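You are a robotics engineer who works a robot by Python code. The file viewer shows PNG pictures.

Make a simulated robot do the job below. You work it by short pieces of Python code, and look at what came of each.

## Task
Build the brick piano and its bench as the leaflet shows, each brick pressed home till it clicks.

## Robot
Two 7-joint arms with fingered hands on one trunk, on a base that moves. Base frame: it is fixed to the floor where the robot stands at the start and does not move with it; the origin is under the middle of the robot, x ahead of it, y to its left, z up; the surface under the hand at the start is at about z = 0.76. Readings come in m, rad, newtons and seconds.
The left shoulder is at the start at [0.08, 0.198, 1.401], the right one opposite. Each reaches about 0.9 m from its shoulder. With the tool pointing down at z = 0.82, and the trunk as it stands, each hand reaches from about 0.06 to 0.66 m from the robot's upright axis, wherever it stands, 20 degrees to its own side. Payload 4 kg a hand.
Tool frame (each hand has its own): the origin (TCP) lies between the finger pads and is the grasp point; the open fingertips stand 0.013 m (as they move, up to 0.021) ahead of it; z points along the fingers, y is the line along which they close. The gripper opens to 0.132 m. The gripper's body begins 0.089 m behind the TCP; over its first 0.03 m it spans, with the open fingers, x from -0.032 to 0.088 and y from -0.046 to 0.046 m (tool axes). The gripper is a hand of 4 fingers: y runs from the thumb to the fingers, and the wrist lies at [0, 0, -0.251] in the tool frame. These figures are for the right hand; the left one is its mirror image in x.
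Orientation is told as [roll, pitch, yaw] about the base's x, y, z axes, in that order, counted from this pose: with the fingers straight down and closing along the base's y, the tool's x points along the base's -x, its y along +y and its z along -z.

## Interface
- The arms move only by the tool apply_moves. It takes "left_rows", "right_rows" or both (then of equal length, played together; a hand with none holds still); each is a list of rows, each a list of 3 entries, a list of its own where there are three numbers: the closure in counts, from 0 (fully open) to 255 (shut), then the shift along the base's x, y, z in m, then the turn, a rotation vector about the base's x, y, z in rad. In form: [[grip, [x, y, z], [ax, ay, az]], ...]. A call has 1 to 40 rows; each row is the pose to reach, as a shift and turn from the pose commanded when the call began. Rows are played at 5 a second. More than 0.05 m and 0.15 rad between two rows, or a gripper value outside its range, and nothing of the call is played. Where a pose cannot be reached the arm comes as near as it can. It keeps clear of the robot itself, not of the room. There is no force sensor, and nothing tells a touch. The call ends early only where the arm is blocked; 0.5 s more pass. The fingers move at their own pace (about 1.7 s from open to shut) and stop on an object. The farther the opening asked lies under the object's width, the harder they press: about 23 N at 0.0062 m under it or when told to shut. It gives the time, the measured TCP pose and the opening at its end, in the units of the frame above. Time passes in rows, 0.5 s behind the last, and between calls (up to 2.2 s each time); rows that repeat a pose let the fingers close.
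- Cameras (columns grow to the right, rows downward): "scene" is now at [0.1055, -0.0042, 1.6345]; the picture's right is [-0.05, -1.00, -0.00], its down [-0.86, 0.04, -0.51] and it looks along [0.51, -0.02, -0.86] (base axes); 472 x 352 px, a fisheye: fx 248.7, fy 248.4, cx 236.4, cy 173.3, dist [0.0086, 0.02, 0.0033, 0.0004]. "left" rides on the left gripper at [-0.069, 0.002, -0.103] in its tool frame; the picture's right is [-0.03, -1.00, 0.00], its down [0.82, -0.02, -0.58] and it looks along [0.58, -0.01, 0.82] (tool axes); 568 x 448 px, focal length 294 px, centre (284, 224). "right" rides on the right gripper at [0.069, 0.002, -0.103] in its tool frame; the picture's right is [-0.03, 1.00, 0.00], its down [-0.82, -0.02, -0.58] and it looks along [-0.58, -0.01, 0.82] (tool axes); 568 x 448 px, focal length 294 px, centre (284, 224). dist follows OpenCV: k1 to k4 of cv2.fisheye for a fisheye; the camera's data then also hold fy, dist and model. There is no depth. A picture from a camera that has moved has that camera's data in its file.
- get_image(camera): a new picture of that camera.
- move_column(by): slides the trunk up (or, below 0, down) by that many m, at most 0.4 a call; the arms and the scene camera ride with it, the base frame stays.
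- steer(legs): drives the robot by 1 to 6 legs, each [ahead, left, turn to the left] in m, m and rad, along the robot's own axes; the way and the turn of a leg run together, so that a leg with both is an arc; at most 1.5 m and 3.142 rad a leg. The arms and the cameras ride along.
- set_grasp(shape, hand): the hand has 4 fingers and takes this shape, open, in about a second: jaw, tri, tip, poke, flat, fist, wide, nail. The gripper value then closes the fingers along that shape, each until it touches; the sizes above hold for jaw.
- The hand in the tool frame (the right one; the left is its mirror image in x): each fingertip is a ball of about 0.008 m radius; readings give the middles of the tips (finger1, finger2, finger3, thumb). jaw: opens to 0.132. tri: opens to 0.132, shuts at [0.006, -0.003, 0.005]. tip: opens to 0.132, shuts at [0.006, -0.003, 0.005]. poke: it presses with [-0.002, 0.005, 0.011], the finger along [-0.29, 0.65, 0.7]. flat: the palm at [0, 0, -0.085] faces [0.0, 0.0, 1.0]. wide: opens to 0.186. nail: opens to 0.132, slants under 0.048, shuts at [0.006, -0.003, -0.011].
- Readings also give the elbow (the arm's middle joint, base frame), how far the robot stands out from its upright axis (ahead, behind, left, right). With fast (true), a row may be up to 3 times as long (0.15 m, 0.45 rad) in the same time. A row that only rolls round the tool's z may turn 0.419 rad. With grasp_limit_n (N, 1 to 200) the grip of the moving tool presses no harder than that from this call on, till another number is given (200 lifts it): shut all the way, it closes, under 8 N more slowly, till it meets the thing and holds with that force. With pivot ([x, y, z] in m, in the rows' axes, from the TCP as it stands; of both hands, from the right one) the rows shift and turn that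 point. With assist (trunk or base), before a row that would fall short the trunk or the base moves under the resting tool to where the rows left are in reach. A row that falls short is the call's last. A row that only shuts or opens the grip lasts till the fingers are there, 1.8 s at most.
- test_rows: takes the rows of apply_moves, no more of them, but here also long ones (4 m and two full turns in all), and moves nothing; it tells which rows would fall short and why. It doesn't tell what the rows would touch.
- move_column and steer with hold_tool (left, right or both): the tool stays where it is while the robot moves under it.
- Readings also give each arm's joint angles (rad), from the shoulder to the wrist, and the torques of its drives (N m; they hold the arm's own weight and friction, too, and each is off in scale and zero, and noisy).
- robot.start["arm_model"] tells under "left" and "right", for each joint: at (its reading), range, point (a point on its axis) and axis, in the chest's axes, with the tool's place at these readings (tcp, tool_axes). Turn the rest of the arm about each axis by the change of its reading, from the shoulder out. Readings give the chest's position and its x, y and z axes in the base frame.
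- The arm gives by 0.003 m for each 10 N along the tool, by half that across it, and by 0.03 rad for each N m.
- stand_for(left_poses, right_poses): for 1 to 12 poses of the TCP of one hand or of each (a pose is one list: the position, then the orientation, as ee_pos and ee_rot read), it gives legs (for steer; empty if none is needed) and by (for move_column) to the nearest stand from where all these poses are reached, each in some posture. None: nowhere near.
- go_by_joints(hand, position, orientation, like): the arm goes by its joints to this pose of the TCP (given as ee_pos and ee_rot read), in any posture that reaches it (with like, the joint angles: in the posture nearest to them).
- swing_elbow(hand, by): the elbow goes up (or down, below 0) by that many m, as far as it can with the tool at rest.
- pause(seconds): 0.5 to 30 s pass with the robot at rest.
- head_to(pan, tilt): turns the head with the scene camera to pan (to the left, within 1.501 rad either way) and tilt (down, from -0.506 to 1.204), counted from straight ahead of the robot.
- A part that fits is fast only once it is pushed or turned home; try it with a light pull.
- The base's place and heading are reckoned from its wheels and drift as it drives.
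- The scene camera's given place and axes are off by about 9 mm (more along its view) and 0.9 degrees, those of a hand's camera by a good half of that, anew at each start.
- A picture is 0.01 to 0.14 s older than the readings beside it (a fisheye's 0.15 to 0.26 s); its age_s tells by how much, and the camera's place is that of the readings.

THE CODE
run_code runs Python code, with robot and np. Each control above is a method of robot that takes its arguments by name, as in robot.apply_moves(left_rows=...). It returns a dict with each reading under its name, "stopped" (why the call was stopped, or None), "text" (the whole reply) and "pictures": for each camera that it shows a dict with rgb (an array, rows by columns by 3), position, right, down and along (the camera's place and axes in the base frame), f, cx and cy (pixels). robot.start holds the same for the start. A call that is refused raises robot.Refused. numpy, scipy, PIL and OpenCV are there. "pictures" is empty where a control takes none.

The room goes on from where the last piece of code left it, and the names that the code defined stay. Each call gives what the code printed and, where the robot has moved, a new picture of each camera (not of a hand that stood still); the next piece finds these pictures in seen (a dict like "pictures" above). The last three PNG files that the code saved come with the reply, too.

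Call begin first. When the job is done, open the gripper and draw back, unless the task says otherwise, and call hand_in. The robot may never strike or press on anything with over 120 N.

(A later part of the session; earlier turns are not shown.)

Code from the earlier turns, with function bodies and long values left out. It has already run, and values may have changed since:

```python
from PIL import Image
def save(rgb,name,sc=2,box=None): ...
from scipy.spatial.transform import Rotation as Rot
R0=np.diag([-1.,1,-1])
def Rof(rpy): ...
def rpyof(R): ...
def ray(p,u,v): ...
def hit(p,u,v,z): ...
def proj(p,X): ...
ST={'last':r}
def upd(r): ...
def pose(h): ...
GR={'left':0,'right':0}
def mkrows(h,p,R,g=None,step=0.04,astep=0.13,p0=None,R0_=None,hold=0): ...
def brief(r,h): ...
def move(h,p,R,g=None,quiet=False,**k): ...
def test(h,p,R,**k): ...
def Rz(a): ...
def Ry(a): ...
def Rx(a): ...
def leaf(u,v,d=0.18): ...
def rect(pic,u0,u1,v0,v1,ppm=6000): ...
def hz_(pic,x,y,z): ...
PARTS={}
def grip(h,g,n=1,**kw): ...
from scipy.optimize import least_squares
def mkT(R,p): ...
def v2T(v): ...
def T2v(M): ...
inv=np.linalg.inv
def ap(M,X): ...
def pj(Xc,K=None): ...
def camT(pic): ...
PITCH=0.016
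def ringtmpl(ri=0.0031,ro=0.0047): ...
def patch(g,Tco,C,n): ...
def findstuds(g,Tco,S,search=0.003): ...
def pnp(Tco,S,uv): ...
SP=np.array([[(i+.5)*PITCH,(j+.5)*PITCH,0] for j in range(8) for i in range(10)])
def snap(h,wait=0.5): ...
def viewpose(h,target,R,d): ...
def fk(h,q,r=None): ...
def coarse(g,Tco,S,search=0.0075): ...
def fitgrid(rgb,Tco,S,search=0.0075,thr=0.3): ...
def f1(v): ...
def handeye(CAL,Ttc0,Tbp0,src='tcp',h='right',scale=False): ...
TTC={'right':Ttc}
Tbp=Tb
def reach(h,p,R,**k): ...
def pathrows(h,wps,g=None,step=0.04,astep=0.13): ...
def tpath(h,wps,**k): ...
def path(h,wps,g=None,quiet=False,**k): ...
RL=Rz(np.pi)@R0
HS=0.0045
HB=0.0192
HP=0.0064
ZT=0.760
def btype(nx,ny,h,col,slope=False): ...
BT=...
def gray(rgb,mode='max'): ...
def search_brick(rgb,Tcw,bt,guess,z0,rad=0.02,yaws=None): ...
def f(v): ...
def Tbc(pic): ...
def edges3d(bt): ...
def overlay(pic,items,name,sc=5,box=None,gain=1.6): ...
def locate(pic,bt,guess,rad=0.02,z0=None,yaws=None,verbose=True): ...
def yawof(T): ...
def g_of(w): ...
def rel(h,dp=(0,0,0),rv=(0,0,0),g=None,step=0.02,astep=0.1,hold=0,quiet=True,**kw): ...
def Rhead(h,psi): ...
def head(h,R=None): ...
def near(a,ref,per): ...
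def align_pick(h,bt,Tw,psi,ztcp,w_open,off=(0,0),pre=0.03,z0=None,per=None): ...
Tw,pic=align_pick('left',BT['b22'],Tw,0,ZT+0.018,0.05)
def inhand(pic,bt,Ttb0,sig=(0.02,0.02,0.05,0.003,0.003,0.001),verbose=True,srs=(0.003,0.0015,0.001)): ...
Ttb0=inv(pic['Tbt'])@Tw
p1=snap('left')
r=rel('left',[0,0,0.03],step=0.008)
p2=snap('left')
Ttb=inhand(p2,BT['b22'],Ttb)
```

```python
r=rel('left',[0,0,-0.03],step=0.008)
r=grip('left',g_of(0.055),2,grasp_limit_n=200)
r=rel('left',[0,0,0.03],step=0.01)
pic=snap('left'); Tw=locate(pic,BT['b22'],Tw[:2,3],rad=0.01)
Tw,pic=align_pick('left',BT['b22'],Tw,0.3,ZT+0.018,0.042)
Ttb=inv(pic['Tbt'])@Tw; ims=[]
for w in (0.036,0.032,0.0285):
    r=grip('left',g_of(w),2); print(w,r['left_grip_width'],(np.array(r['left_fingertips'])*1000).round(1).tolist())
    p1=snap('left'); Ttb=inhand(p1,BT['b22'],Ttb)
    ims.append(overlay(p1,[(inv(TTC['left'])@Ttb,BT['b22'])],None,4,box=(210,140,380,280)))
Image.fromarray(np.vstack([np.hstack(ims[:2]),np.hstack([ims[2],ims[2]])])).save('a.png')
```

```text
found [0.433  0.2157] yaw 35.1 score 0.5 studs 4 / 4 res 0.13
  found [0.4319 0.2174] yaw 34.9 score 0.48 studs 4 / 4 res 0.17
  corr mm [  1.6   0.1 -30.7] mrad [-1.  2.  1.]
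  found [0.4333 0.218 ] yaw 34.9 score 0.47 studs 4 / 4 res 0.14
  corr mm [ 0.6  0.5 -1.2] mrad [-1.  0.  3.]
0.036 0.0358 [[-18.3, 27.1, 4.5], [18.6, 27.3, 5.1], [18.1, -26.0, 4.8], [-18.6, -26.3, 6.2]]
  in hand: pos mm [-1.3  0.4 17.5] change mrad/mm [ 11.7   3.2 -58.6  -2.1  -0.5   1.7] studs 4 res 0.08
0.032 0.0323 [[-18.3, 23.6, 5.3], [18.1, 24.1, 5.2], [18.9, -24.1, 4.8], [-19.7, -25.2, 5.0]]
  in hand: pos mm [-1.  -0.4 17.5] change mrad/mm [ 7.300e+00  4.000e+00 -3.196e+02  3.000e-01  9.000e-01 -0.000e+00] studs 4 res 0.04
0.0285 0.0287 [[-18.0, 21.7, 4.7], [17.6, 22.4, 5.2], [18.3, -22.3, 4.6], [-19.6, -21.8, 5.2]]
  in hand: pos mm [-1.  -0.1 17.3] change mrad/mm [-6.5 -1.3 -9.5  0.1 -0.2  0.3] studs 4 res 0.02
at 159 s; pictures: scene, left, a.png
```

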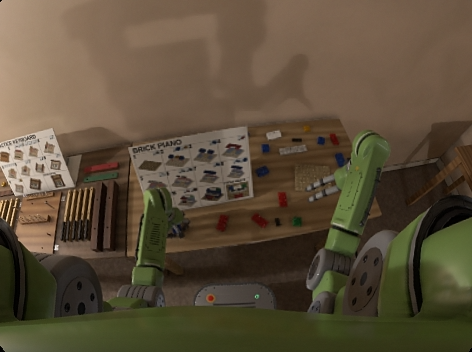

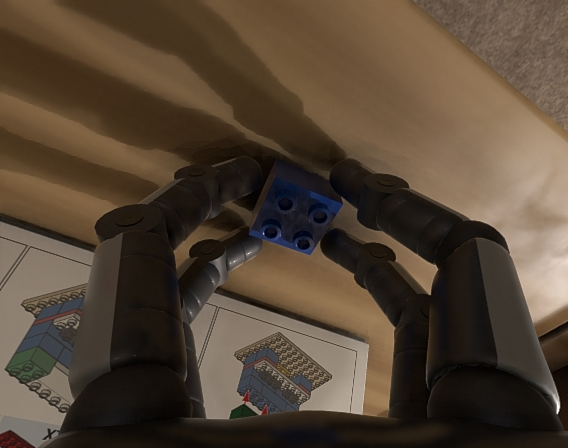

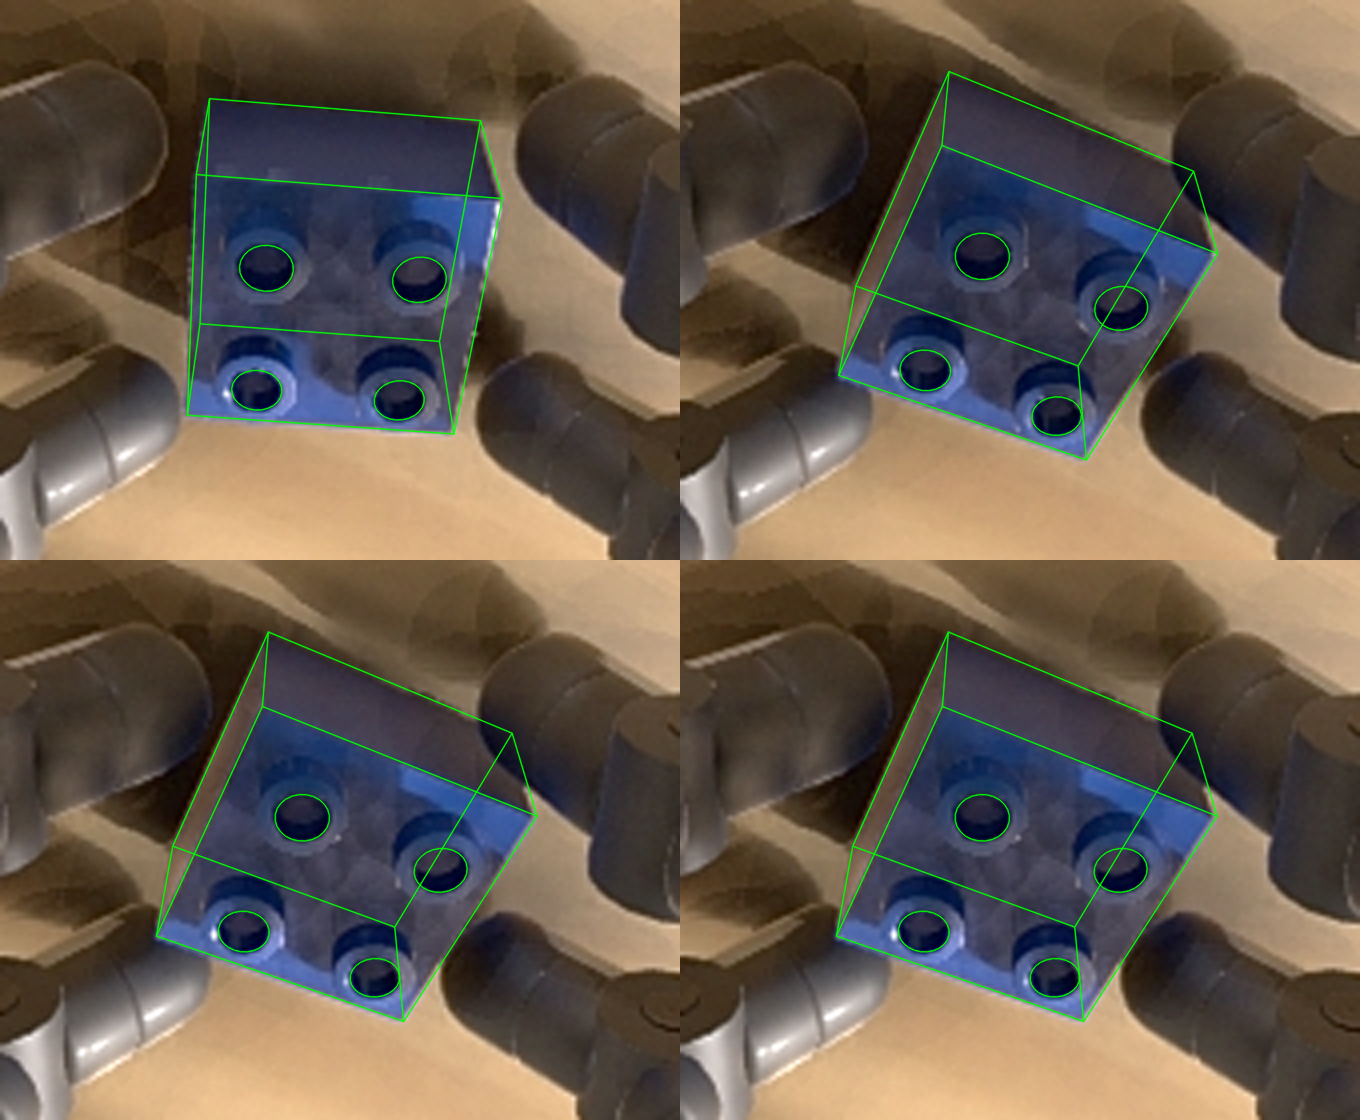

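```python
def ramp(h,g1,per=3,hold=2,**kw):
    g0=GR[h]; n=max(1,int(np.ceil(abs(g1-g0)/per)))
    gs=[int(round(g0+(g1-g0)*k/n)) for k in range(1,n+1)]+[g1]*hold
    GR[h]=g1
    return upd(robot.apply_moves(**{h+'_rows':[[g,[0,0,0],[0,0,0]] for g in gs]},**kw))
def tips(h): return (np.array(ST['last'][h+'_fingertips'])*1000).round(1).tolist()
r=grip('left',g_of(0.055),2)
r=rel('left',[0,0,0.03],step=0.01)
pic=snap('left'); Tw=locate(pic,BT['b22'],Tw[:2,3],rad=0.01)
Tw,pic=align_pick('left',BT['b22'],Tw,0.1,ZT+0.018,0.044,off=(0.018,0))
pic=snap('left'); Tw=locate(pic,BT['b22'],Tw[:2,3],rad=0.005)
Ttb=inv(pic['Tbt'])@Tw; ims=[]; print((Ttb[:3,3]*1000).round(1))
for w in (0.036,0.027):
    r=ramp('left',g_of(w)); print(w,r['t'],r['left_grip_width'],tips('left'))
    p1=snap('left'); Ttb=inhand(p1,BT['b22'],Ttb)
    ims.append(overlay(p1,[(inv(TTC['left'])@Ttb,BT['b22'])],None,4,box=(210,110,380,270)))
r=rel('left',[0,0,0.03],step=0.008); print(r['left_grip_width'],tips('left'))
p1=snap('left'); Ttb=inhand(p1,BT['b22'],Ttb)
ims.append(overlay(p1,[(inv(TTC['left'])@Ttb,BT['b22'])],None,4,box=(210,110,380,270)))
Image.fromarray(np.vstack([np.hstack(ims[:2]),np.hstack([ims[2],ims[2]])])).save('a.png')
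```

```text
found [0.4318 0.2172] yaw 12.5 score 0.51 studs 4 / 4 res 0.14
  found [0.432  0.2167] yaw 12.6 score 0.53 studs 4 / 4 res 0.12
  corr mm [  0.3  -0.2 -30.2] mrad [ 6. -5. -2.]
  found [0.4321 0.2169] yaw 12.6 score 0.63 studs 4 / 4 res 0.25
  corr mm [-0.3  0.1  0.2] mrad [-4.  3. -3.]
  found [0.4321 0.2169] yaw 12.7 score 0.63 studs 4 / 4 res 0.26
[-18.3  -0.3  17.7]
0.036 166.1 0.0363 [[-17.3, 26.3, 5.7], [18.6, 27.6, 5.3], [17.9, -26.1, 5.5], [-19.6, -27.3, 5.7]]
  in hand: pos mm [-17.7  -0.6  19. ] change mrad/mm [10.3  1.8  2.2  0.6  0.3 -1.3] studs 4 res 0.05
0.027 168.9 0.0271 [[-17.7, 22.9, 5.3], [18.4, 19.4, 5.2], [18.0, -19.4, 4.9], [-19.0, -23.4, 4.8]]
  in hand: pos mm [-17.1   0.1  19.3] change mrad/mm [ 4.1 -6.7  2.2  0.7 -0.7 -0.3] studs 4 res 0.05
0.0264 [[-17.5, 23.2, 6.4], [17.0, 19.3, 5.4], [18.1, -19.1, 4.6], [-18.9, -22.0, 5.3]]
  in hand: pos mm [-17.3   0.   19.8] change mrad/mm [-2.4  8.4  4.  -0.2  0.1 -0.5] studs 4 res 0.03
at 171 s; pictures: scene, left, a.png
```

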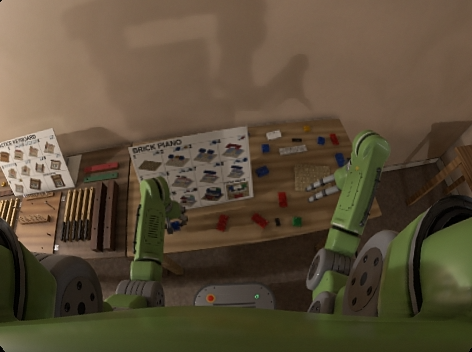

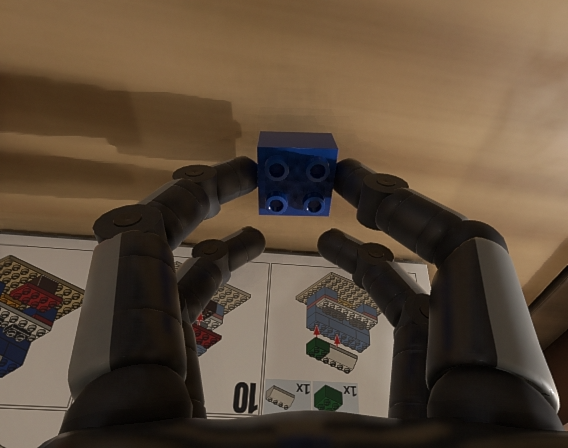

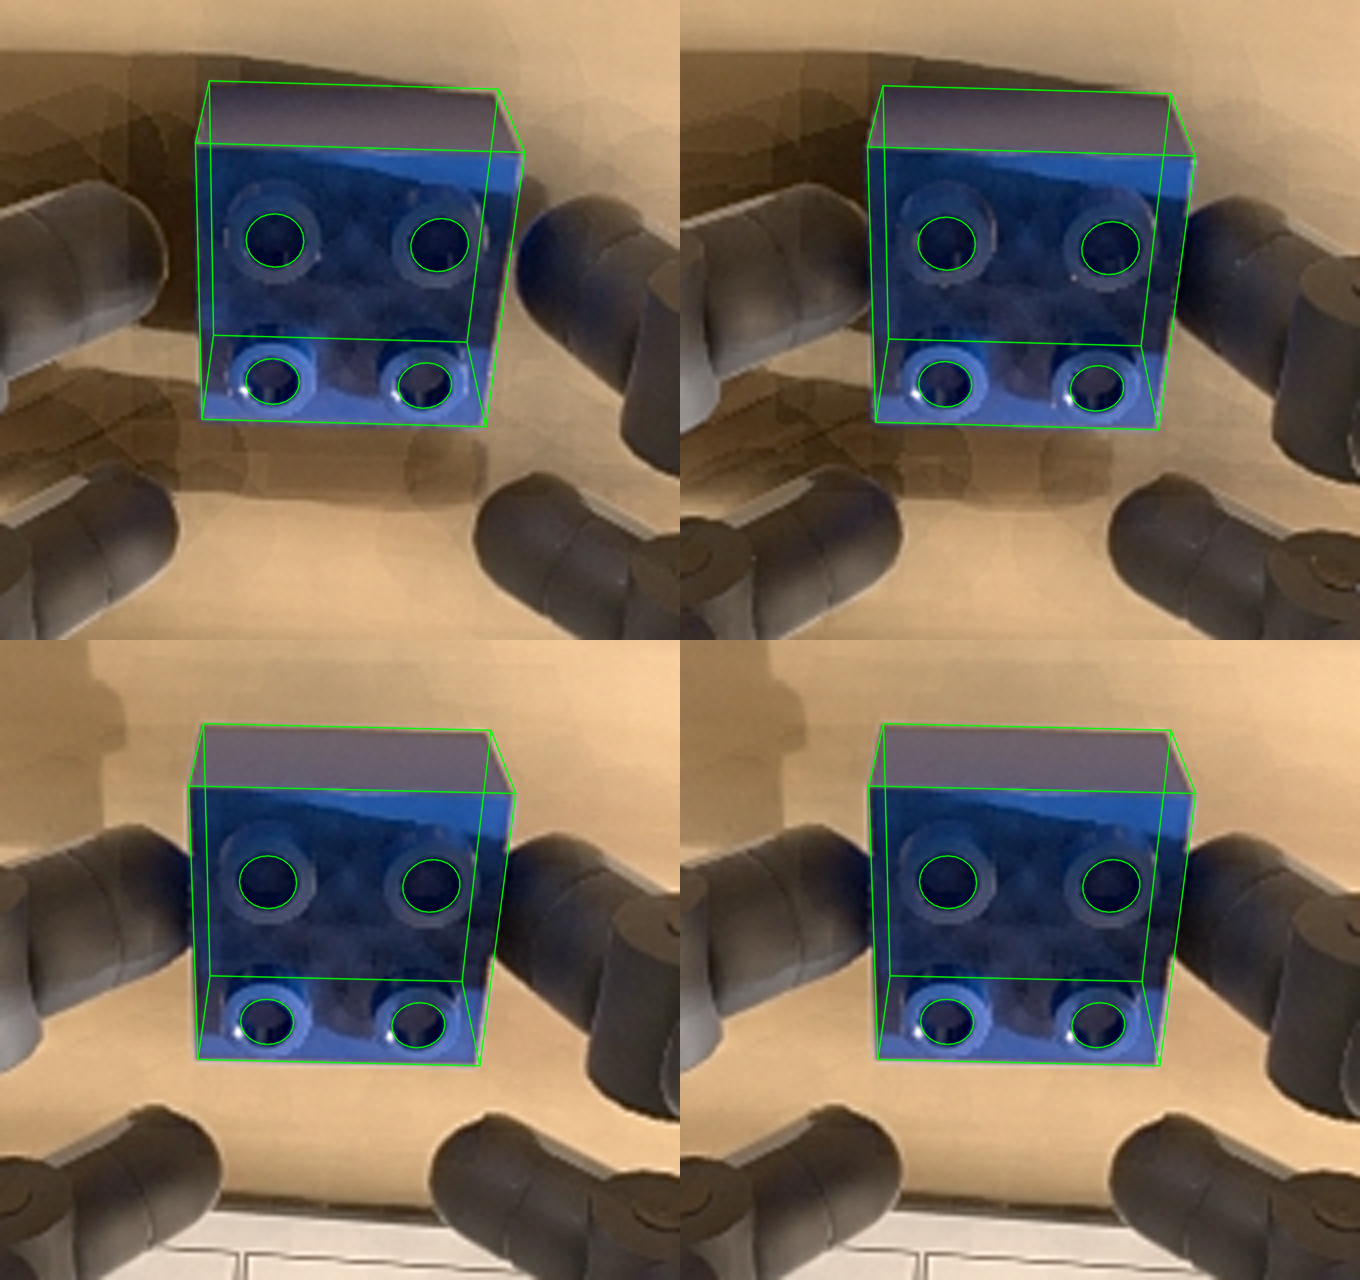

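```python
def setdown(h,Ttb,xy,psi,w_open,zup=0.05):
    """put the held brick on the table at xy"""
    R=Rhead(h,psi); p=np.array([xy[0],xy[1],ZT])-R@Ttb[:3,3]
    move(h,p+[0,0,0.02],R,quiet=True,step=0.025)
    pp,_=pose(h); rel(h,p-pp+[0,0,0.0003],step=0.005)
    ramp(h,g_of(w_open),per=4)
    rel(h,[0,0,zup],step=0.015)
rel('left',[0,0,0.02])
setdown('left',Ttb,(0.445,0.135),0.0,0.048)
pic=snap('left'); PW={}; PW['b22a']=locate(pic,BT['b22'],(0.445,0.135))
r=path('left',[([0.45,0.2,0.95],RL),([0.50,0.28,1.085],RL)],g=g_of(0.055))
print(r['left_joint angles'],r['left_elbow'],r['robot x, y, heading'],r['trunk travel left (down, up)'])
```

```text
found [0.4445 0.135 ] yaw -0.4 score 0.58 studs 4 / 4 res 0.09
left t 182.4 pos [0.4996, 0.2804, 1.0859] rot [-0.002, 0.004, 3.142] w 0.0537 stopped None
[0.176, -0.473, 1.538, 0.967, 1.955, 2.742, 0.213] [0.2098, 0.2322, 1.2363] [0.0398, 0.0163, -0.005] [-0.836, 0.004]
at 182 s; pictures: scene, left
```

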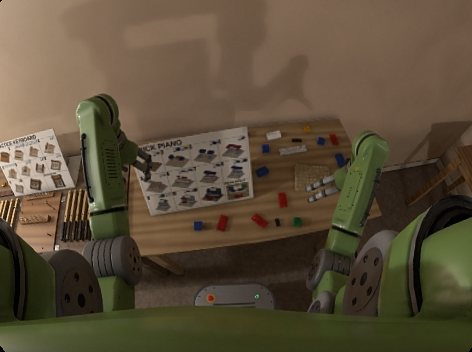

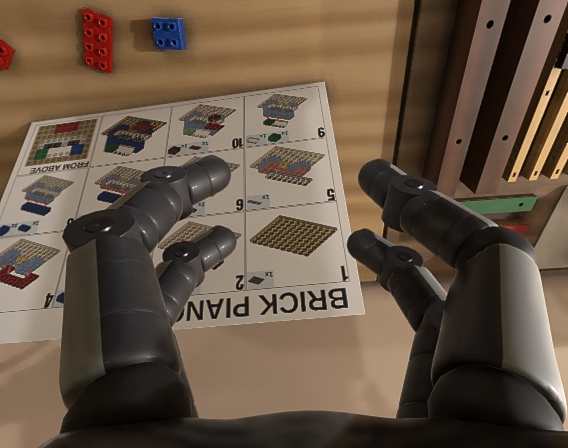

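```python
def base(): 
    x,y,a=ST['last']['robot x, y, heading']; return mkT(Rz(a),[x,y,0])
def drive(x,y,a=0.0):
    B=base(); d=ap(inv(B),[x,y,0]); r=upd(robot.steer(legs=[[float(d[0]),float(d[1]),float(a-yawof(B))]]))
    r=upd(robot.pause(seconds=0.5)); print('base',r['robot x, y, heading'],r['stopped']); return r
sh=np.array([0.12,0.215,0])
wps=[(sh+[0.385*np.cos(a),0.385*np.sin(a),1.075],Rhead('left',a)) for a in (0.5,0.9,1.3)]
r=path('left',wps); print(r['left_joint angles'],r['left_elbow'],r['stands out'])
r=upd(robot.set_grasp(shape='jaw',hand='right'))
r=move('right',[0.45,-0.32,0.97],R0)
r=drive(0.33,-0.12)
print(r['text'])
```

```text
left t 186.1 pos [0.2233, 0.5873, 1.0726] rot [-0.002, 0.001, -1.843] w 0.0541 stopped None
[1.318, -0.426, 1.449, 1.0, 1.965, 2.73, 0.38] [0.1471, 0.3059, 1.2226] [0.455, 0.275, 0.63, 0.471]
right t 188.5 pos [0.4486, -0.321, 0.9696] rot [-0.004, -0.002, 0.0] w 0.1317 stopped None
base [0.3377, -0.1163, -0.001] None
t: 191.8
left_ee_pos: [0.5141, 0.4529, 1.0711]
left_ee_rot: [-0.002, -0.002, -1.836]
left_grip_width: 0.0539
left_shape: jaw
left_fingertips: [[-0.018, 0.0363, 0.0046], [0.0179, 0.0364, 0.0053], [0.0176, -0.0365, 0.0045], [-0.0193, -0.0344, 0.0058]]
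left_joint angles: [1.318, -0.426, 1.449, 1.0, 1.965, 2.73, 0.38]
left_joint torques: [-0.17, 8.74, 10.58, 5.07, 0.0, -0.01, 0.11]
left_elbow: [0.4402, 0.1745, 1.2234]
right_ee_pos: [0.7443, -0.4547, 0.969]
right_ee_rot: [0.002, 0.001, 0.005]
right_grip_width: 0.1317
right_shape: jaw
right_fingertips: [[0.0184, 0.0737, 0.0047], [-0.0182, 0.0737, 0.0055], [-0.0186, -0.0737, 0.0047], [0.0184, -0.0744, 0.0049]]
right_joint angles: [0.41, -0.269, 0.716, 1.525, 2.082, 2.599, 0.094]
right_joint torques: [-0.92, 9.22, 8.98, 6.91, -0.05, -0.04, -0.14]
right_elbow: [0.4721, -0.3375, 1.1327]
trunk travel left (down, up): [-0.842, -0.002]
robot x, y, heading: [0.3377, -0.1163, -0.001]
stands out: [0.457, 0.275, 0.63, 0.421]
chest position: [0.3392, -0.1151, 1.4328]
chest axes: [[1.0, -0.0007, -0.001], [0.0007, 1.0, -0.0006], [0.001, 0.0006, 1.0]]
head pan, tilt: [-0.045, 1.038]
at 192 s; pictures: scene, right, left
```

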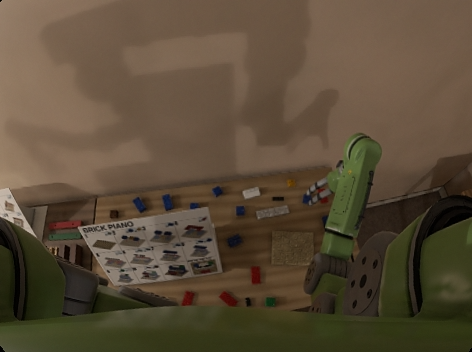

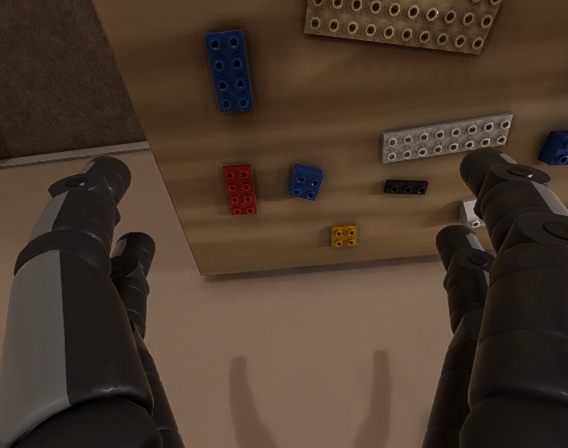

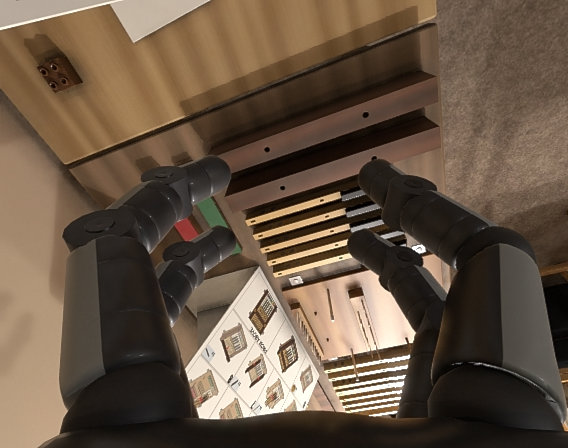

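```python
r=upd(robot.move_column(by=-0.08))
TBP=Tbp@mkT(np.eye(3),[0,0,-HS])     # z=0 on the plate's top face
def slot(kind,c0,r0,z,rot=0):
    bt=BT[kind]; w,d=(bt['nx'],bt['ny']) if rot==0 else (bt['ny'],bt['nx'])
    return dict(kind=kind,bt=bt,c0=c0,r0=r0,w=w,d=d,z=z,T=mkT(Rz(rot*np.pi/2),[(c0+w/2)*PITCH,(r0+d/2)*PITCH,z]))
Z1=HB; Z2=HB+HP
DES=dict(legL=slot('b22',1,3,0),legR=slot('b22',7,3,0),pedal=slot('orange',4,4,0),
 backL=slot('b23',1,5,0),backR=slot('b23',6,5,0),
 redL=slot('red',1,3,Z1,1),redM=slot('red',3,5,Z1),redR=slot('red',7,3,Z1,1),
 keys=slot('white',1,3,Z2),k12=slot('k12',2,4,Z2+HP),k13=slot('k13',5,4,Z2+HP),
 w1L=slot('b24',1,5,Z2),w1R=slot('b24',5,5,Z2),
 w2L=slot('b22',1,5,Z2+HB),w2M=slot('b24',3,5,Z2+HB),w2R=slot('b22',7,5,Z2+HB),
 slope=slot('slope',3,5,Z2+2*HB),green=slot('green',7,5,Z2+2*HB),
 stool=slot('brown',4,0,0),seat=slot('red',3,0,Z1))
DONE=[]
def boxes(names=None):
    return [(np.array([DES[n]['c0']*PITCH,DES[n]['r0']*PITCH,DES[n]['z']]),np.array([(DES[n]['c0']+DES[n]['w'])*PITCH,(DES[n]['r0']+DES[n]['d'])*PITCH,DES[n]['z']+DES[n]['bt']['h']])) for n in (DONE if names is None else names)]
def raybox(o,P,lo,hi):
    d=P-o; 
    with np.errstate(divide='ignore',invalid='ignore'):
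        t0=(lo-o)/d; t1=(hi-o)/d
    tn=np.minimum(t0,t1).max(-1); tf=np.maximum(t0,t1).min(-1)
    return (tn<tf)&(tn<1)&(tf>0)
def visible(S,cam,bx,mg=0.004):
    ok=np.ones(len(S),bool)
    for o in ([0,0,0],[mg,0,0],[-mg,0,0],[0,mg,0],[0,-mg,0]):
        for lo,hi in bx: ok&=~raybox(cam,S+np.array(o),lo,hi)
    return ok
SB=SP+[0,0,HS]
def plate_fit(pic,held=None,search=0.004,verbose=True,extra=(),own=True):
    """camera<-plate from the visible studs of the plate and of the parts that are home"""
    Tcp=inv(Tbc(pic))@TBP; cam=inv(Tcp)[:3,3]
    S=np.concatenate([SB]+([ap(DES[n]['T'],DES[n]['bt']['S']) for n in DONE if DES[n]['bt']['col']!='black'] if own else []))
    v=visible(S,cam,boxes()+boxes(extra))
    if held is not None:
        bt,Ttb=held; Tbp_=inv(inv(TTC[pic['h']])@Ttb)@Tcp
        hw=np.array([bt['nx']*PITCH/2,bt['ny']*PITCH/2,0])
        v&=visible(ap(Tbp_,S),ap(Tbp_,cam),[(-hw,hw+[0,0,bt['h']+HS])])
    S=S[v]
    Tcp2,ok,d,res=fitgrid(pic['rgb'],Tcp,S,search,thr=0.42)
    good=np.linalg.norm(res,axis=1)<0.5
    Tcp2,res=pnp(Tcp2,S[ok][good],d[ok,:2][good])
    dv=T2v(inv(Tcp)@Tcp2); cen=ap(inv(Tcp)@Tcp2,[0.08,0.064,0])-[0.08,0.064,0]
    if verbose: print('  plate: studs',good.sum(),'/',len(S),'res',res.std().round(2),'off mm',(cen*1000).round(1),'mrad',(dv[:3]*1000).round(0))
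    pic['Tcp']=Tcp2; pic['used']=S[ok][good]
    return Tcp2
def anchor(pics):
    global TBP
    Ms=[Tbc(p)@p['Tcp'] for p in pics]
    c=np.mean([ap(M,[0.08,0.064,0]) for M in Ms],0); a=np.mean([yawof(M) for M in Ms])
    TBP=mkT(Rz(a),c-Rz(a)@[0.08,0.064,0]); print('  plate centre',c.round(4),'yaw',round(np.degrees(a),2))
PSI0=lambda: yawof(TBP)+np.pi/2
R=Rhead('right',PSI0()); p=viewpose('right',ap(TBP,[0.08,0.064,0]),R,0.21)
r=path('right',[(p,R)])
pic=snap('right'); plate_fit(pic,search=0.0075)
def showplate(pic,name='a.png',items=()):
    it=[(pic['Tcp']@mkT(np.eye(3),[0.08,0.064,-HP]),btype(10,8,HP,'tan'))]+list(items)
    return overlay(pic,it,name,6)
showplate(pic);
```

```text
Traceback (most recent call last):
  File "code38", line 55, in <module>
    r=path('right',[(p,R)])
  File "code25", line 18, in path
    if 'every row' not in t: raise RuntimeError(t)
                             ^^^^^^^^^^^^^^^^^^^^^
RuntimeError: right hand would fall short: row 6 (row 6: the arm would meet the robot's body; short by 0.034 m and 0.017 rad; no clear posture reaches the last pose from here; it does with the base 0.0 m ahead and 0.1 to the left; it does with the tool turned by [-0.262, 0.035, 0.0] rad about the base axes; with assist the robot looks for a place from which the rows are in reach)
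at 193 s; pictures: scene, right, left
```

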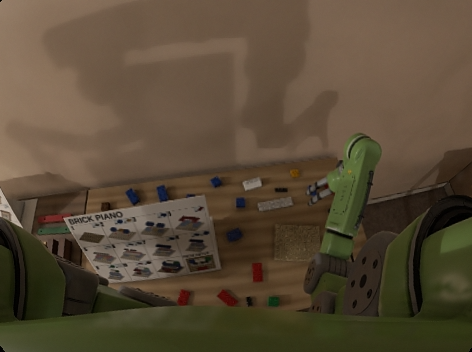

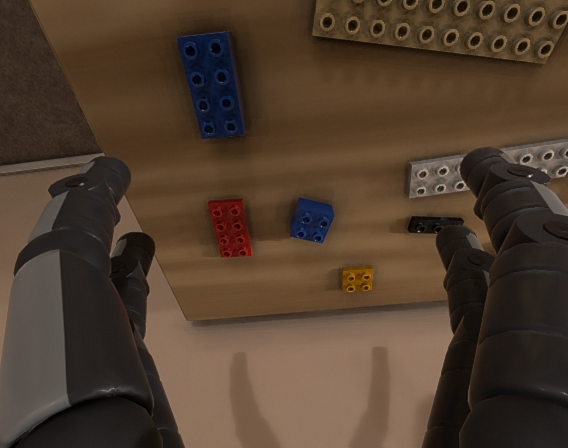

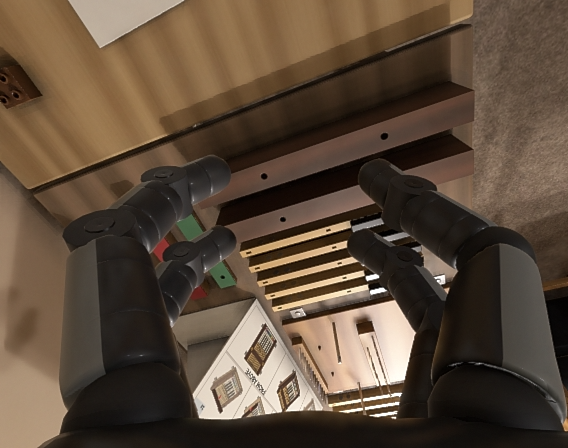

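```python
def look_at(h,xy,psi,z=0.84):
    c=np.array([xy[0],xy[1],0])-Rz(psi)@np.array([0.035,0,0]); c[2]=z
    path(h,[(c,Rhead(h,psi))],quiet=True); return snap(h)
def grab(h,bt,Tw,psi,zc,width,off=(0,0),sq=0.005,wopen=None,lift=0.035,name='a.png',z0=None):
    """zc: height of the fingertips' middles over the part's underside"""
    zz=ZT if z0 is None else z0
    Tw,pic=align_pick(h,bt,Tw,psi,zz+zc+0.005,wopen or width+0.012,off=off,z0=z0)
    pic=snap(h); Tw=locate(pic,bt,Tw[:2,3],rad=0.003,z0=z0,yaws=yawof(Tw)+np.radians(np.arange(-3,3.1,1.5)))
    Ttb=inv(pic['Tbt'])@Tw; Ttb=inhand(pic,bt,Ttb,srs=(0.001,))
    ramp(h,g_of(width-sq),per=3)
    p1=snap(h); Ttb=inhand(p1,bt,Ttb)
    r=rel(h,[0,0,lift],step=0.008); print('  w',r[h+'_grip_width'],tips(h))
    p2=snap(h); Ttb=inhand(p2,bt,Ttb)
    overlay(p2,[(inv(TTC[h])@Ttb,bt)],name,6)
    return Ttb
h='right'
GR[h]=g_of(0.06)
pic=look_at(h,PARTS['b22b'],0); Tw=locate(pic,BT['b22'],PARTS['b22b'])
Ttb=grab(h,BT['b22'],Tw,0,0.0145,0.032,off=(0.018,0))
```

```text
found [ 0.8297 -0.4343] yaw 73.6 score 0.55 studs 4 / 4 res 0.07
  found [ 0.8288 -0.4346] yaw 73.8 score 0.59 studs 4 / 4 res 0.15
  corr mm [ -0.2  -0.1 -30.2] mrad [-1.  3. -2.]
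  found [ 0.8282 -0.4367] yaw 73.9 score 0.6 studs 4 / 4 res 0.09
  corr mm [-0.2  0.3  0.4] mrad [-2.  1.  6.]
  found [ 0.8281 -0.4367] yaw 73.9 score 0.6 studs 4 / 4 res 0.11
  in hand: pos mm [18.2  0.1 18.8] change mrad/mm [-6.  -3.7  0.6  0.1 -0.   0.3] studs 4 res 0.04
  in hand: pos mm [18.1  0.6 18.8] change mrad/mm [-1.2  4.  -4.6  0.6 -0.1  0.1] studs 4 res 0.11
  w 0.0267 [[18.4, 22.4, 5.2], [-18.7, 17.8, 5.2], [-17.8, -18.3, 4.8], [17.9, -22.9, 4.5]]
  in hand: pos mm [18.2  0.8 19.1] change mrad/mm [ 3.5 15.5 -1.8  0.1  0.1 -0.3] studs 4 res 0.11
at 206 s; pictures: scene, right, a.png
```

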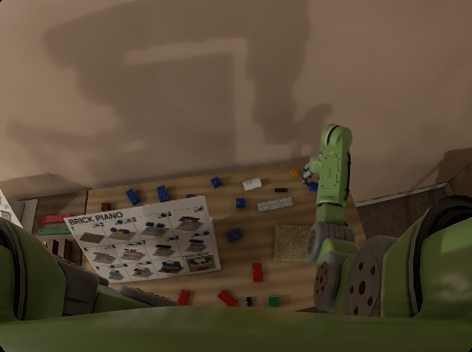

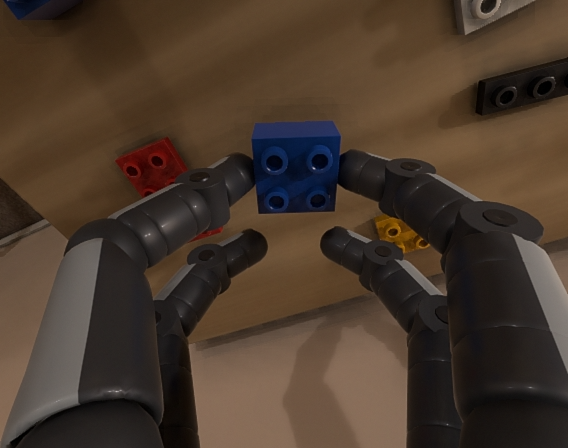

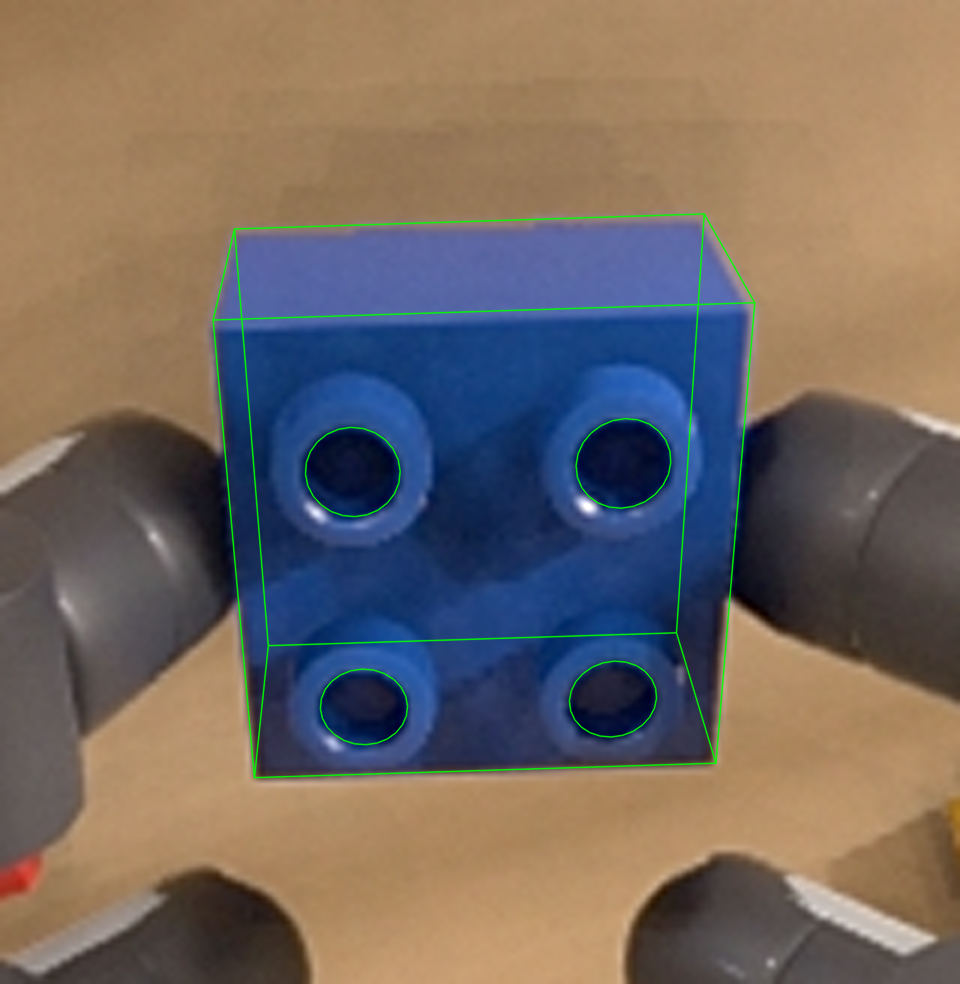

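```python
rel(h,[-0.04,0.03,0.05])
r=drive(0.19,-0.10)
r=upd(robot.move_column(by=0.04)); upd(robot.pause(seconds=1.5))
def over(name,Ttb,psi,dz):
    """tool pose that holds the part dz over its home, and the part's frame there"""
    Tt=TBP@DES[name]['T']; R=Rhead('right',psi)
    a=yawof(mkT(R,[0,0,0])@Ttb); per=np.pi/2 if DES[name]['bt']['nx']==DES[name]['bt']['ny'] else (2*np.pi if DES[name]['bt']['slope'] else np.pi)
    k=near(yawof(Tt),a,per)-yawof(Tt)
    Tpb=DES[name]['T']@mkT(Rz(k),[0,0,0])
    return TBP@Tpb@mkT(np.eye(3),[0,0,dz])@inv(Ttb),Tpb
Tt,Tpb=over('legL',Ttb,PSI0(),0.045)
r=path(h,[(Tt[:3,3],Tt[:3,:3])])
pic=snap(h); Ttb=inhand(pic,BT['b22'],Ttb); plate_fit(pic,held=(BT['b22'],Ttb),search=0.0075)
showplate(pic,items=[(inv(TTC[h])@Ttb,BT['b22'])]);
```

```text
base [0.1902, -0.0988, 0.001] None
right t 212.7 pos [0.6574, -0.3042, 0.83] rot [0.009, 0.0, -0.118] w 0.0277 stopped None
  in hand: pos mm [18.2 -0.1 19.1] change mrad/mm [  0.8  12.9 -11.2  -0.9   0.   -0. ] studs 4 res 0.04
  plate: studs 40 / 62 res 0.07 off mm [ 0.5 -0.3  0.2] mrad [-2. -2. -4.]
Traceback (most recent call last):
  File "code40", line 15, in <module>
    showplate(pic,items=[(inv(TTC[h])@Ttb,BT['b22'])]);
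    ^^^^^^^^^
NameError: name 'showplate' is not defined
at 213 s; pictures: scene, right, left
```

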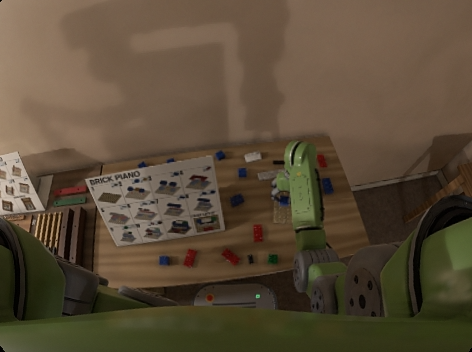

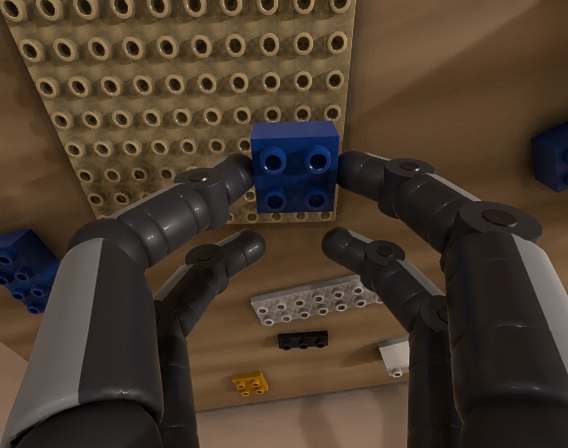

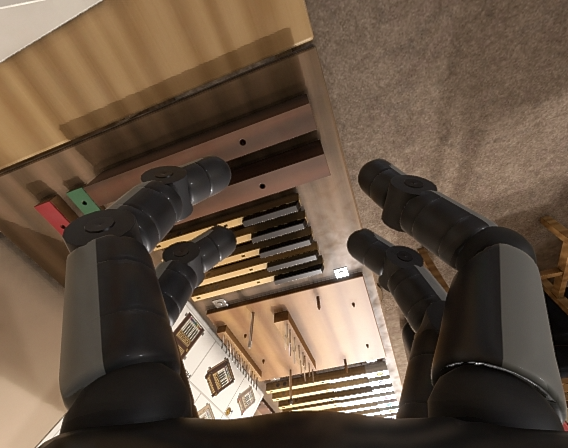

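```python
def showplate(pic,name='a.png',items=()):
    it=[(pic['Tcp']@mkT(np.eye(3),[0.08,0.064,-HP]),btype(10,8,HP,'tan'))]+list(items)
    return overlay(pic,it,name,6)
def measure(name,Ttb0,Tpb,verbose=True,wait=0.5):
    bt=DES[name]['bt']; pic=snap('right',wait)
    Ttb=inhand(pic,bt,Ttb0,verbose=False,sig=(0.015,0.015,0.05,0.003,0.003,0.001),srs=(0.002,0.001))
    Tcp=plate_fit(pic,held=(bt,Ttb),verbose=False)
    M=inv(Tcp)@inv(TTC['right'])@Ttb          # part in the plate frame
    e=M[:3,3]-Tpb[:3,3]; rv=Rot.from_matrix(M[:3,:3]@Tpb[:3,:3].T).as_rotvec()
    if verbose: print('  part-home mm',(e*1000).round(2),'mrad',(rv*1000).round(0),'| in hand',(Ttb[:3,3]*1000).round(1),'| n',len(pic['used']),'tcp z',pic['Tbt'][2,3])
    pic['Ttb']=Ttb; pic['M']=M
    return e,rv,pic
def correct(e,rv,pic,want,tilt=1.0,step=0.006):
    Rb=TBP[:3,:3]; dp=Rb@(np.array(want)-e); w=-Rb@(rv*np.array([tilt,tilt,1]))
    piv=pic['Tbt'][:3,:3]@pic['Ttb'][:3,3]
    dp=dp-(Rot.from_rotvec(w).as_matrix()@piv-piv)
    return rel('right',dp,w,step=step)
anchor([pic])
Ttb0=Ttb.copy()
for want in (0.02,0.009,0.009,0.009):
    e,rv,pic=measure('legL',Ttb0,Tpb); correct(e,rv,pic,[0,0,want],tilt=0.5)
e,rv,pic=measure('legL',Ttb0,Tpb)
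showplate(pic,items=[(inv(TTC[h])@pic['Ttb'],BT['b22'])]);
```

```text
plate centre [ 0.6319 -0.3504  0.7667] yaw -97.12
  part-home mm [-0.72  0.25 43.98] mrad [  2. -11.  -6.] | in hand [18.2 -0.2 19.1] | n 39 tcp z 0.8295
  part-home mm [ 0.85 -0.31 21.29] mrad [  1. -13.  -6.] | in hand [18.2 -0.2 19.1] | n 37 tcp z 0.807
  part-home mm [ 0.67 -0.16  8.64] mrad [-0. -3.  2.] | in hand [18.2 -0.1 19. ] | n 37 tcp z 0.7947
  part-home mm [ 0.03 -0.46  8.17] mrad [-1. -3.  3.] | in hand [18.2 -0.1 19. ] | n 35 tcp z 0.7933
  part-home mm [0.34 0.38 8.69] mrad [ 0. -3.  3.] | in hand [18.2 -0.1 19.1] | n 35 tcp z 0.7946
at 219 s; pictures: scene, right, a.png
```

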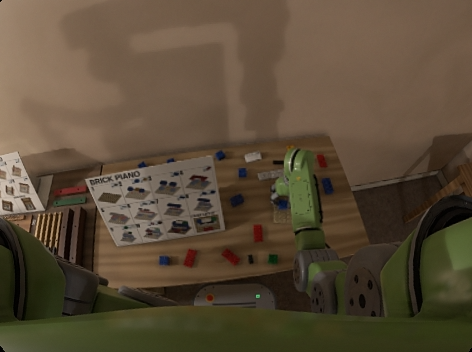

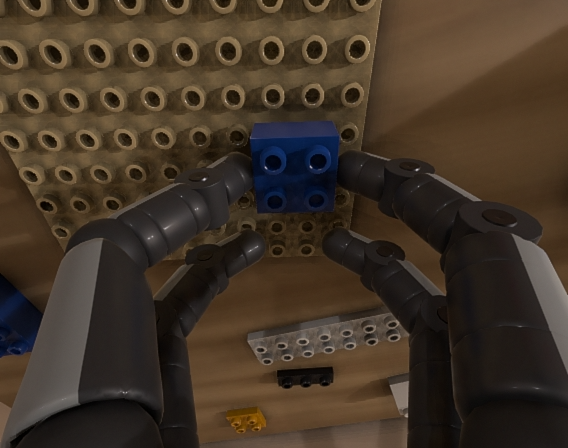

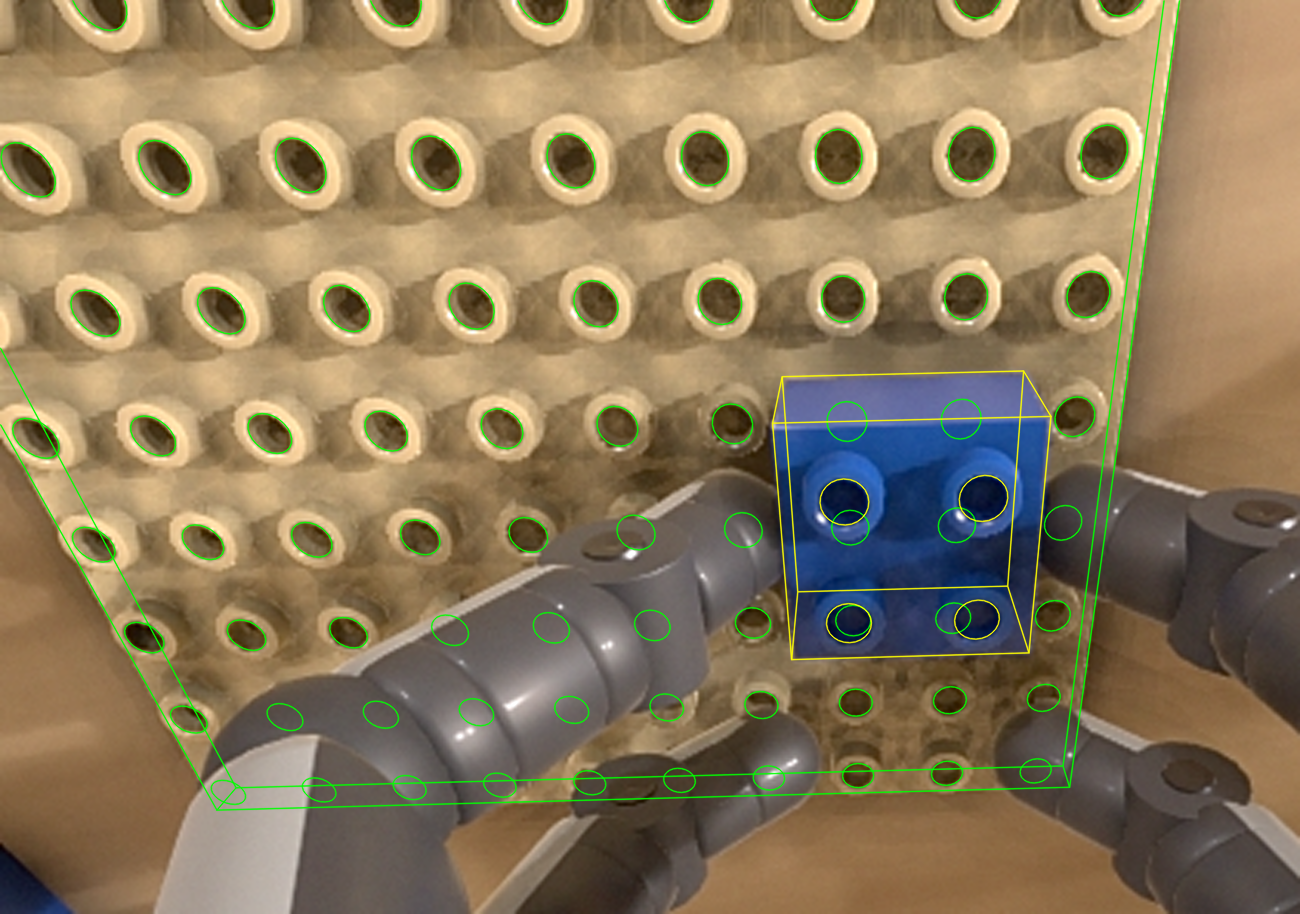

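```python
correct(e,rv,pic,[0,0,0.006],tilt=0.5)
e,rv,pic=measure('legL',Ttb0,Tpb)
correct(e,rv,pic,[0,0,0.0045],tilt=0)
for k in range(5):
    e,rv,pic=measure('legL',Ttb0,Tpb); Ttb0[:3,3]=pic['Ttb'][:3,3]
    rel(h,[0,0,-0.001])
e,rv,pic=measure('legL',Ttb0,Tpb); print(tips(h),ST['last']['right_joint torques'])
showplate(pic,items=[(inv(TTC[h])@pic['Ttb'],BT['b22'])]);
```

```text
part-home mm [-0.24  0.01  6.51] mrad [-2.  3. -7.] | in hand [18.2 -0.1 19. ] | n 35 tcp z 0.7932
  part-home mm [ 0.29 -0.25  5.04] mrad [-5.  3.  2.] | in hand [18.2 -0.1 19.1] | n 35 tcp z 0.7906
  part-home mm [0.03 0.24 4.48] mrad [7. 2. 2.] | in hand [18.3 -0.1 18.7] | n 35 tcp z 0.7896
  part-home mm [ 0.49 -0.    3.73] mrad [ 0.  4. -8.] | in hand [18.2 -0.  18.8] | n 34 tcp z 0.7898
  part-home mm [ 0.38 -0.01  3.62] mrad [ 5.  1. -9.] | in hand [18.  -0.2 18.6] | n 33 tcp z 0.7882
  part-home mm [ 0.47 -0.09  3.46] mrad [ 3. -6. -9.] | in hand [18.  -0.  17.8] | n 33 tcp z 0.788
  part-home mm [0.45 0.05 3.15] mrad [-0. -7. -9.] | in hand [18.5  0.1 17. ] | n 33 tcp z 0.7869
[[18.7, 22.9, 6.4], [-18.0, 19.9, 5.1], [-17.7, -21.0, 5.4], [17.7, -22.1, 5.7]] [-0.58, 11.11, 7.5, 6.94, -0.17, -0.28, -0.06]
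at 226 s; pictures: scene, right, a.png
```

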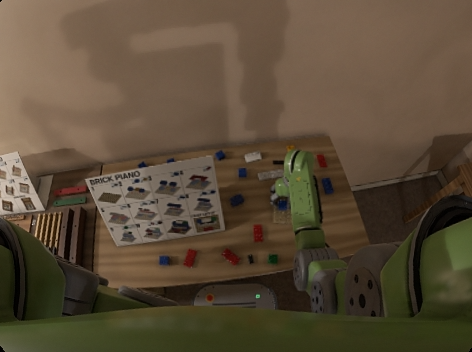

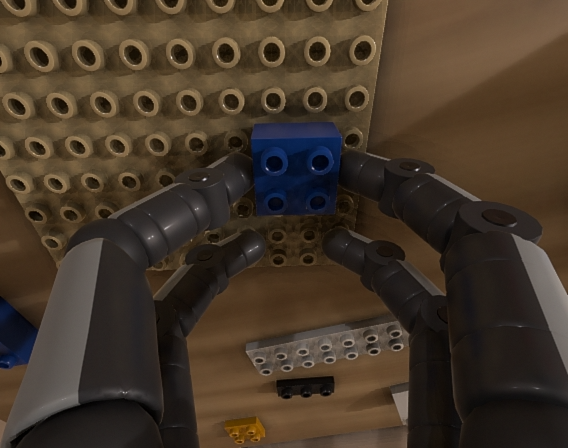

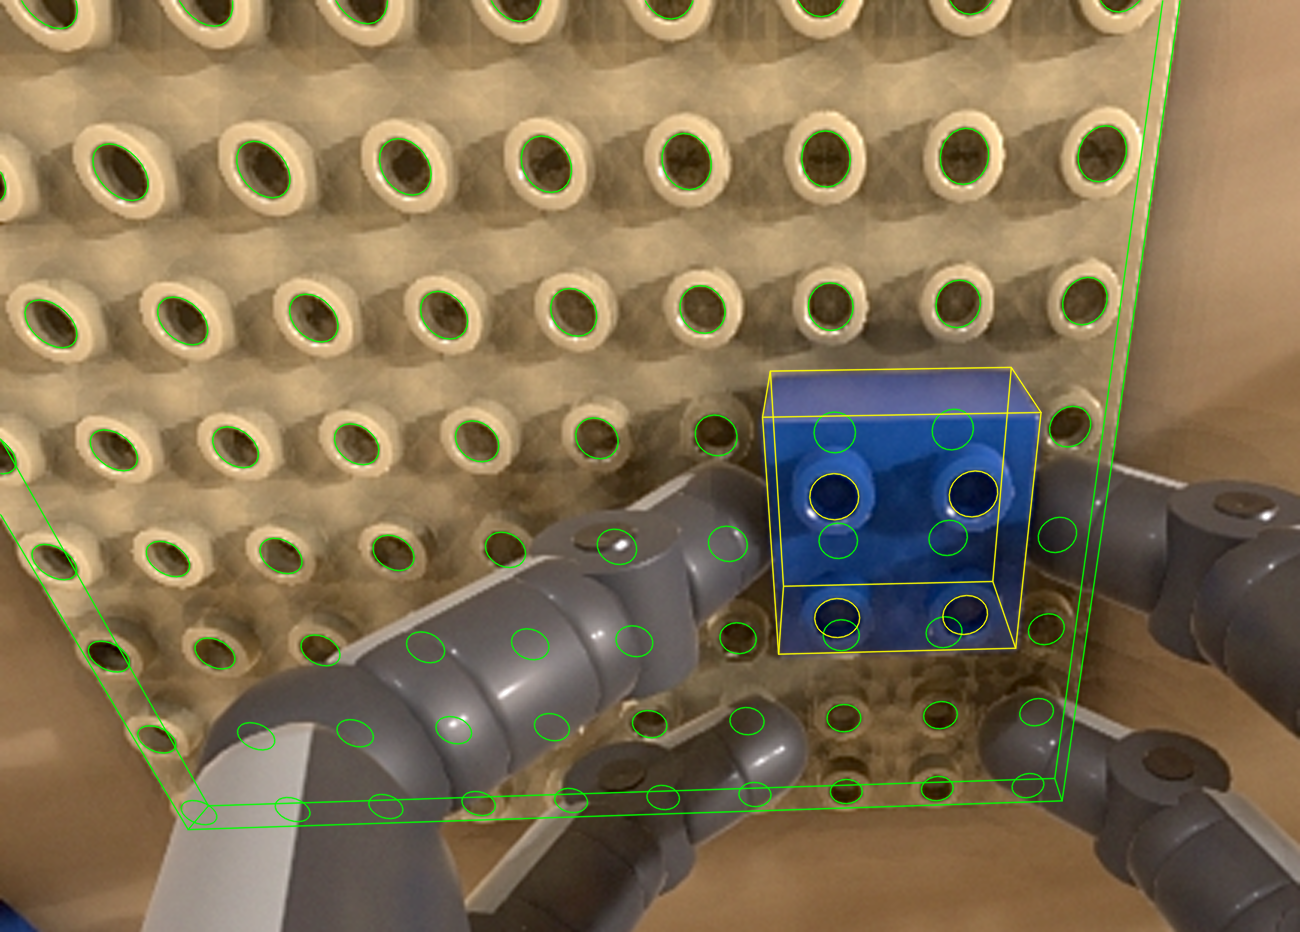

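```python
ramp(h,g_of(0.044),per=4)
rel(h,[0,0,0.045],step=0.012)
def partfit(pic,name,T0=None,verbose=True,sig=(0.05,0.05,0.05,0.003,0.003,0.004)):
    """pose of a part that lies on the build, in the plate frame"""
    bt=DES[name]['bt']; Tcp=pic['Tcp']; T0=DES[name]['T'] if T0 is None else T0
    g=gray(pic['rgb']); M=T0.copy()
    for sr in (0.004,0.0015,0.001):
        d=findstuds(g,Tcp@M,bt['S'],sr); ok=d[:,2]>0.33
        if ok.sum()<2: print('  too few studs',d[:,2].round(2)); return None
        f=lambda v:np.r_[((pj(ap(Tcp@T0@v2T(v),bt['S'][ok]))-d[ok,:2])/0.15).ravel(),v/np.array(sig)]
        o=least_squares(f,np.zeros(6),x_scale=sig,loss='soft_l1',f_scale=2.); M=T0@v2T(o.x)
    pic['pd']=(d,ok)
    if verbose:
        H=DES[name]['T']; print('  ',name,'vs home mm',((M[:3,3]-H[:3,3])*1000).round(2),'mrad',(Rot.from_matrix(M[:3,:3]@H[:3,:3].T).as_rotvec()*1000).round(0),'studs',ok.sum())
    return M
pic=snap(h); plate_fit(pic,extra=['legL']); M=partfit(pic,'legL')
ims=[pic['rgb']]
for shp in ('poke','fist','flat'):
    rel(h,[0,0,0.0]); r=upd(robot.set_grasp(shape=shp,hand=h)); print(shp,r['right_grip_width'],tips(h)); ims.append(snap(h)['rgb'])
    if shp=='poke':
        r=grip(h,255,2); print(' shut',tips(h)); r=grip(h,0,2); print(' open',tips(h))
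Image.fromarray(np.vstack([np.hstack(ims[:2]),np.hstack(ims[2:])])).save('a.png')
```

```text
plate: studs 51 / 74 res 0.13 off mm [-0.  -0.2  0.1] mrad [ 1. -1.  1.]
   legL vs home mm [0.13 0.41 3.13] mrad [16.  3. -1.] studs 4
poke 0.0 [[18.0, 9.8, -31.4], [-17.3, 8.6, -31.5], [-17.7, -8.6, -30.2], [0.8, 2.6, 5.8]]
 shut [[17.6, 10.5, -32.4], [-18.0, 10.5, -33.5], [-17.5, -10.4, -32.8], [0.1, -0.1, 6.3]]
 open [[17.6, 10.5, -32.4], [-18.0, 10.5, -33.5], [-17.5, -10.4, -32.8], [0.1, -0.1, 6.3]]
fist 0.0 [[18.5, -18.7, -5.6], [-18.5, -3.2, 1.5], [-18.1, -10.0, 9.0], [9.7, 11.0, -6.3]]
flat 0.126 [[17.8, 9.1, 14.5], [-18.8, -20.5, -46.1], [-18.0, -28.2, 14.6], [7.2, 21.3, 1.9]]
at 244 s; pictures: scene, right, a.png
```

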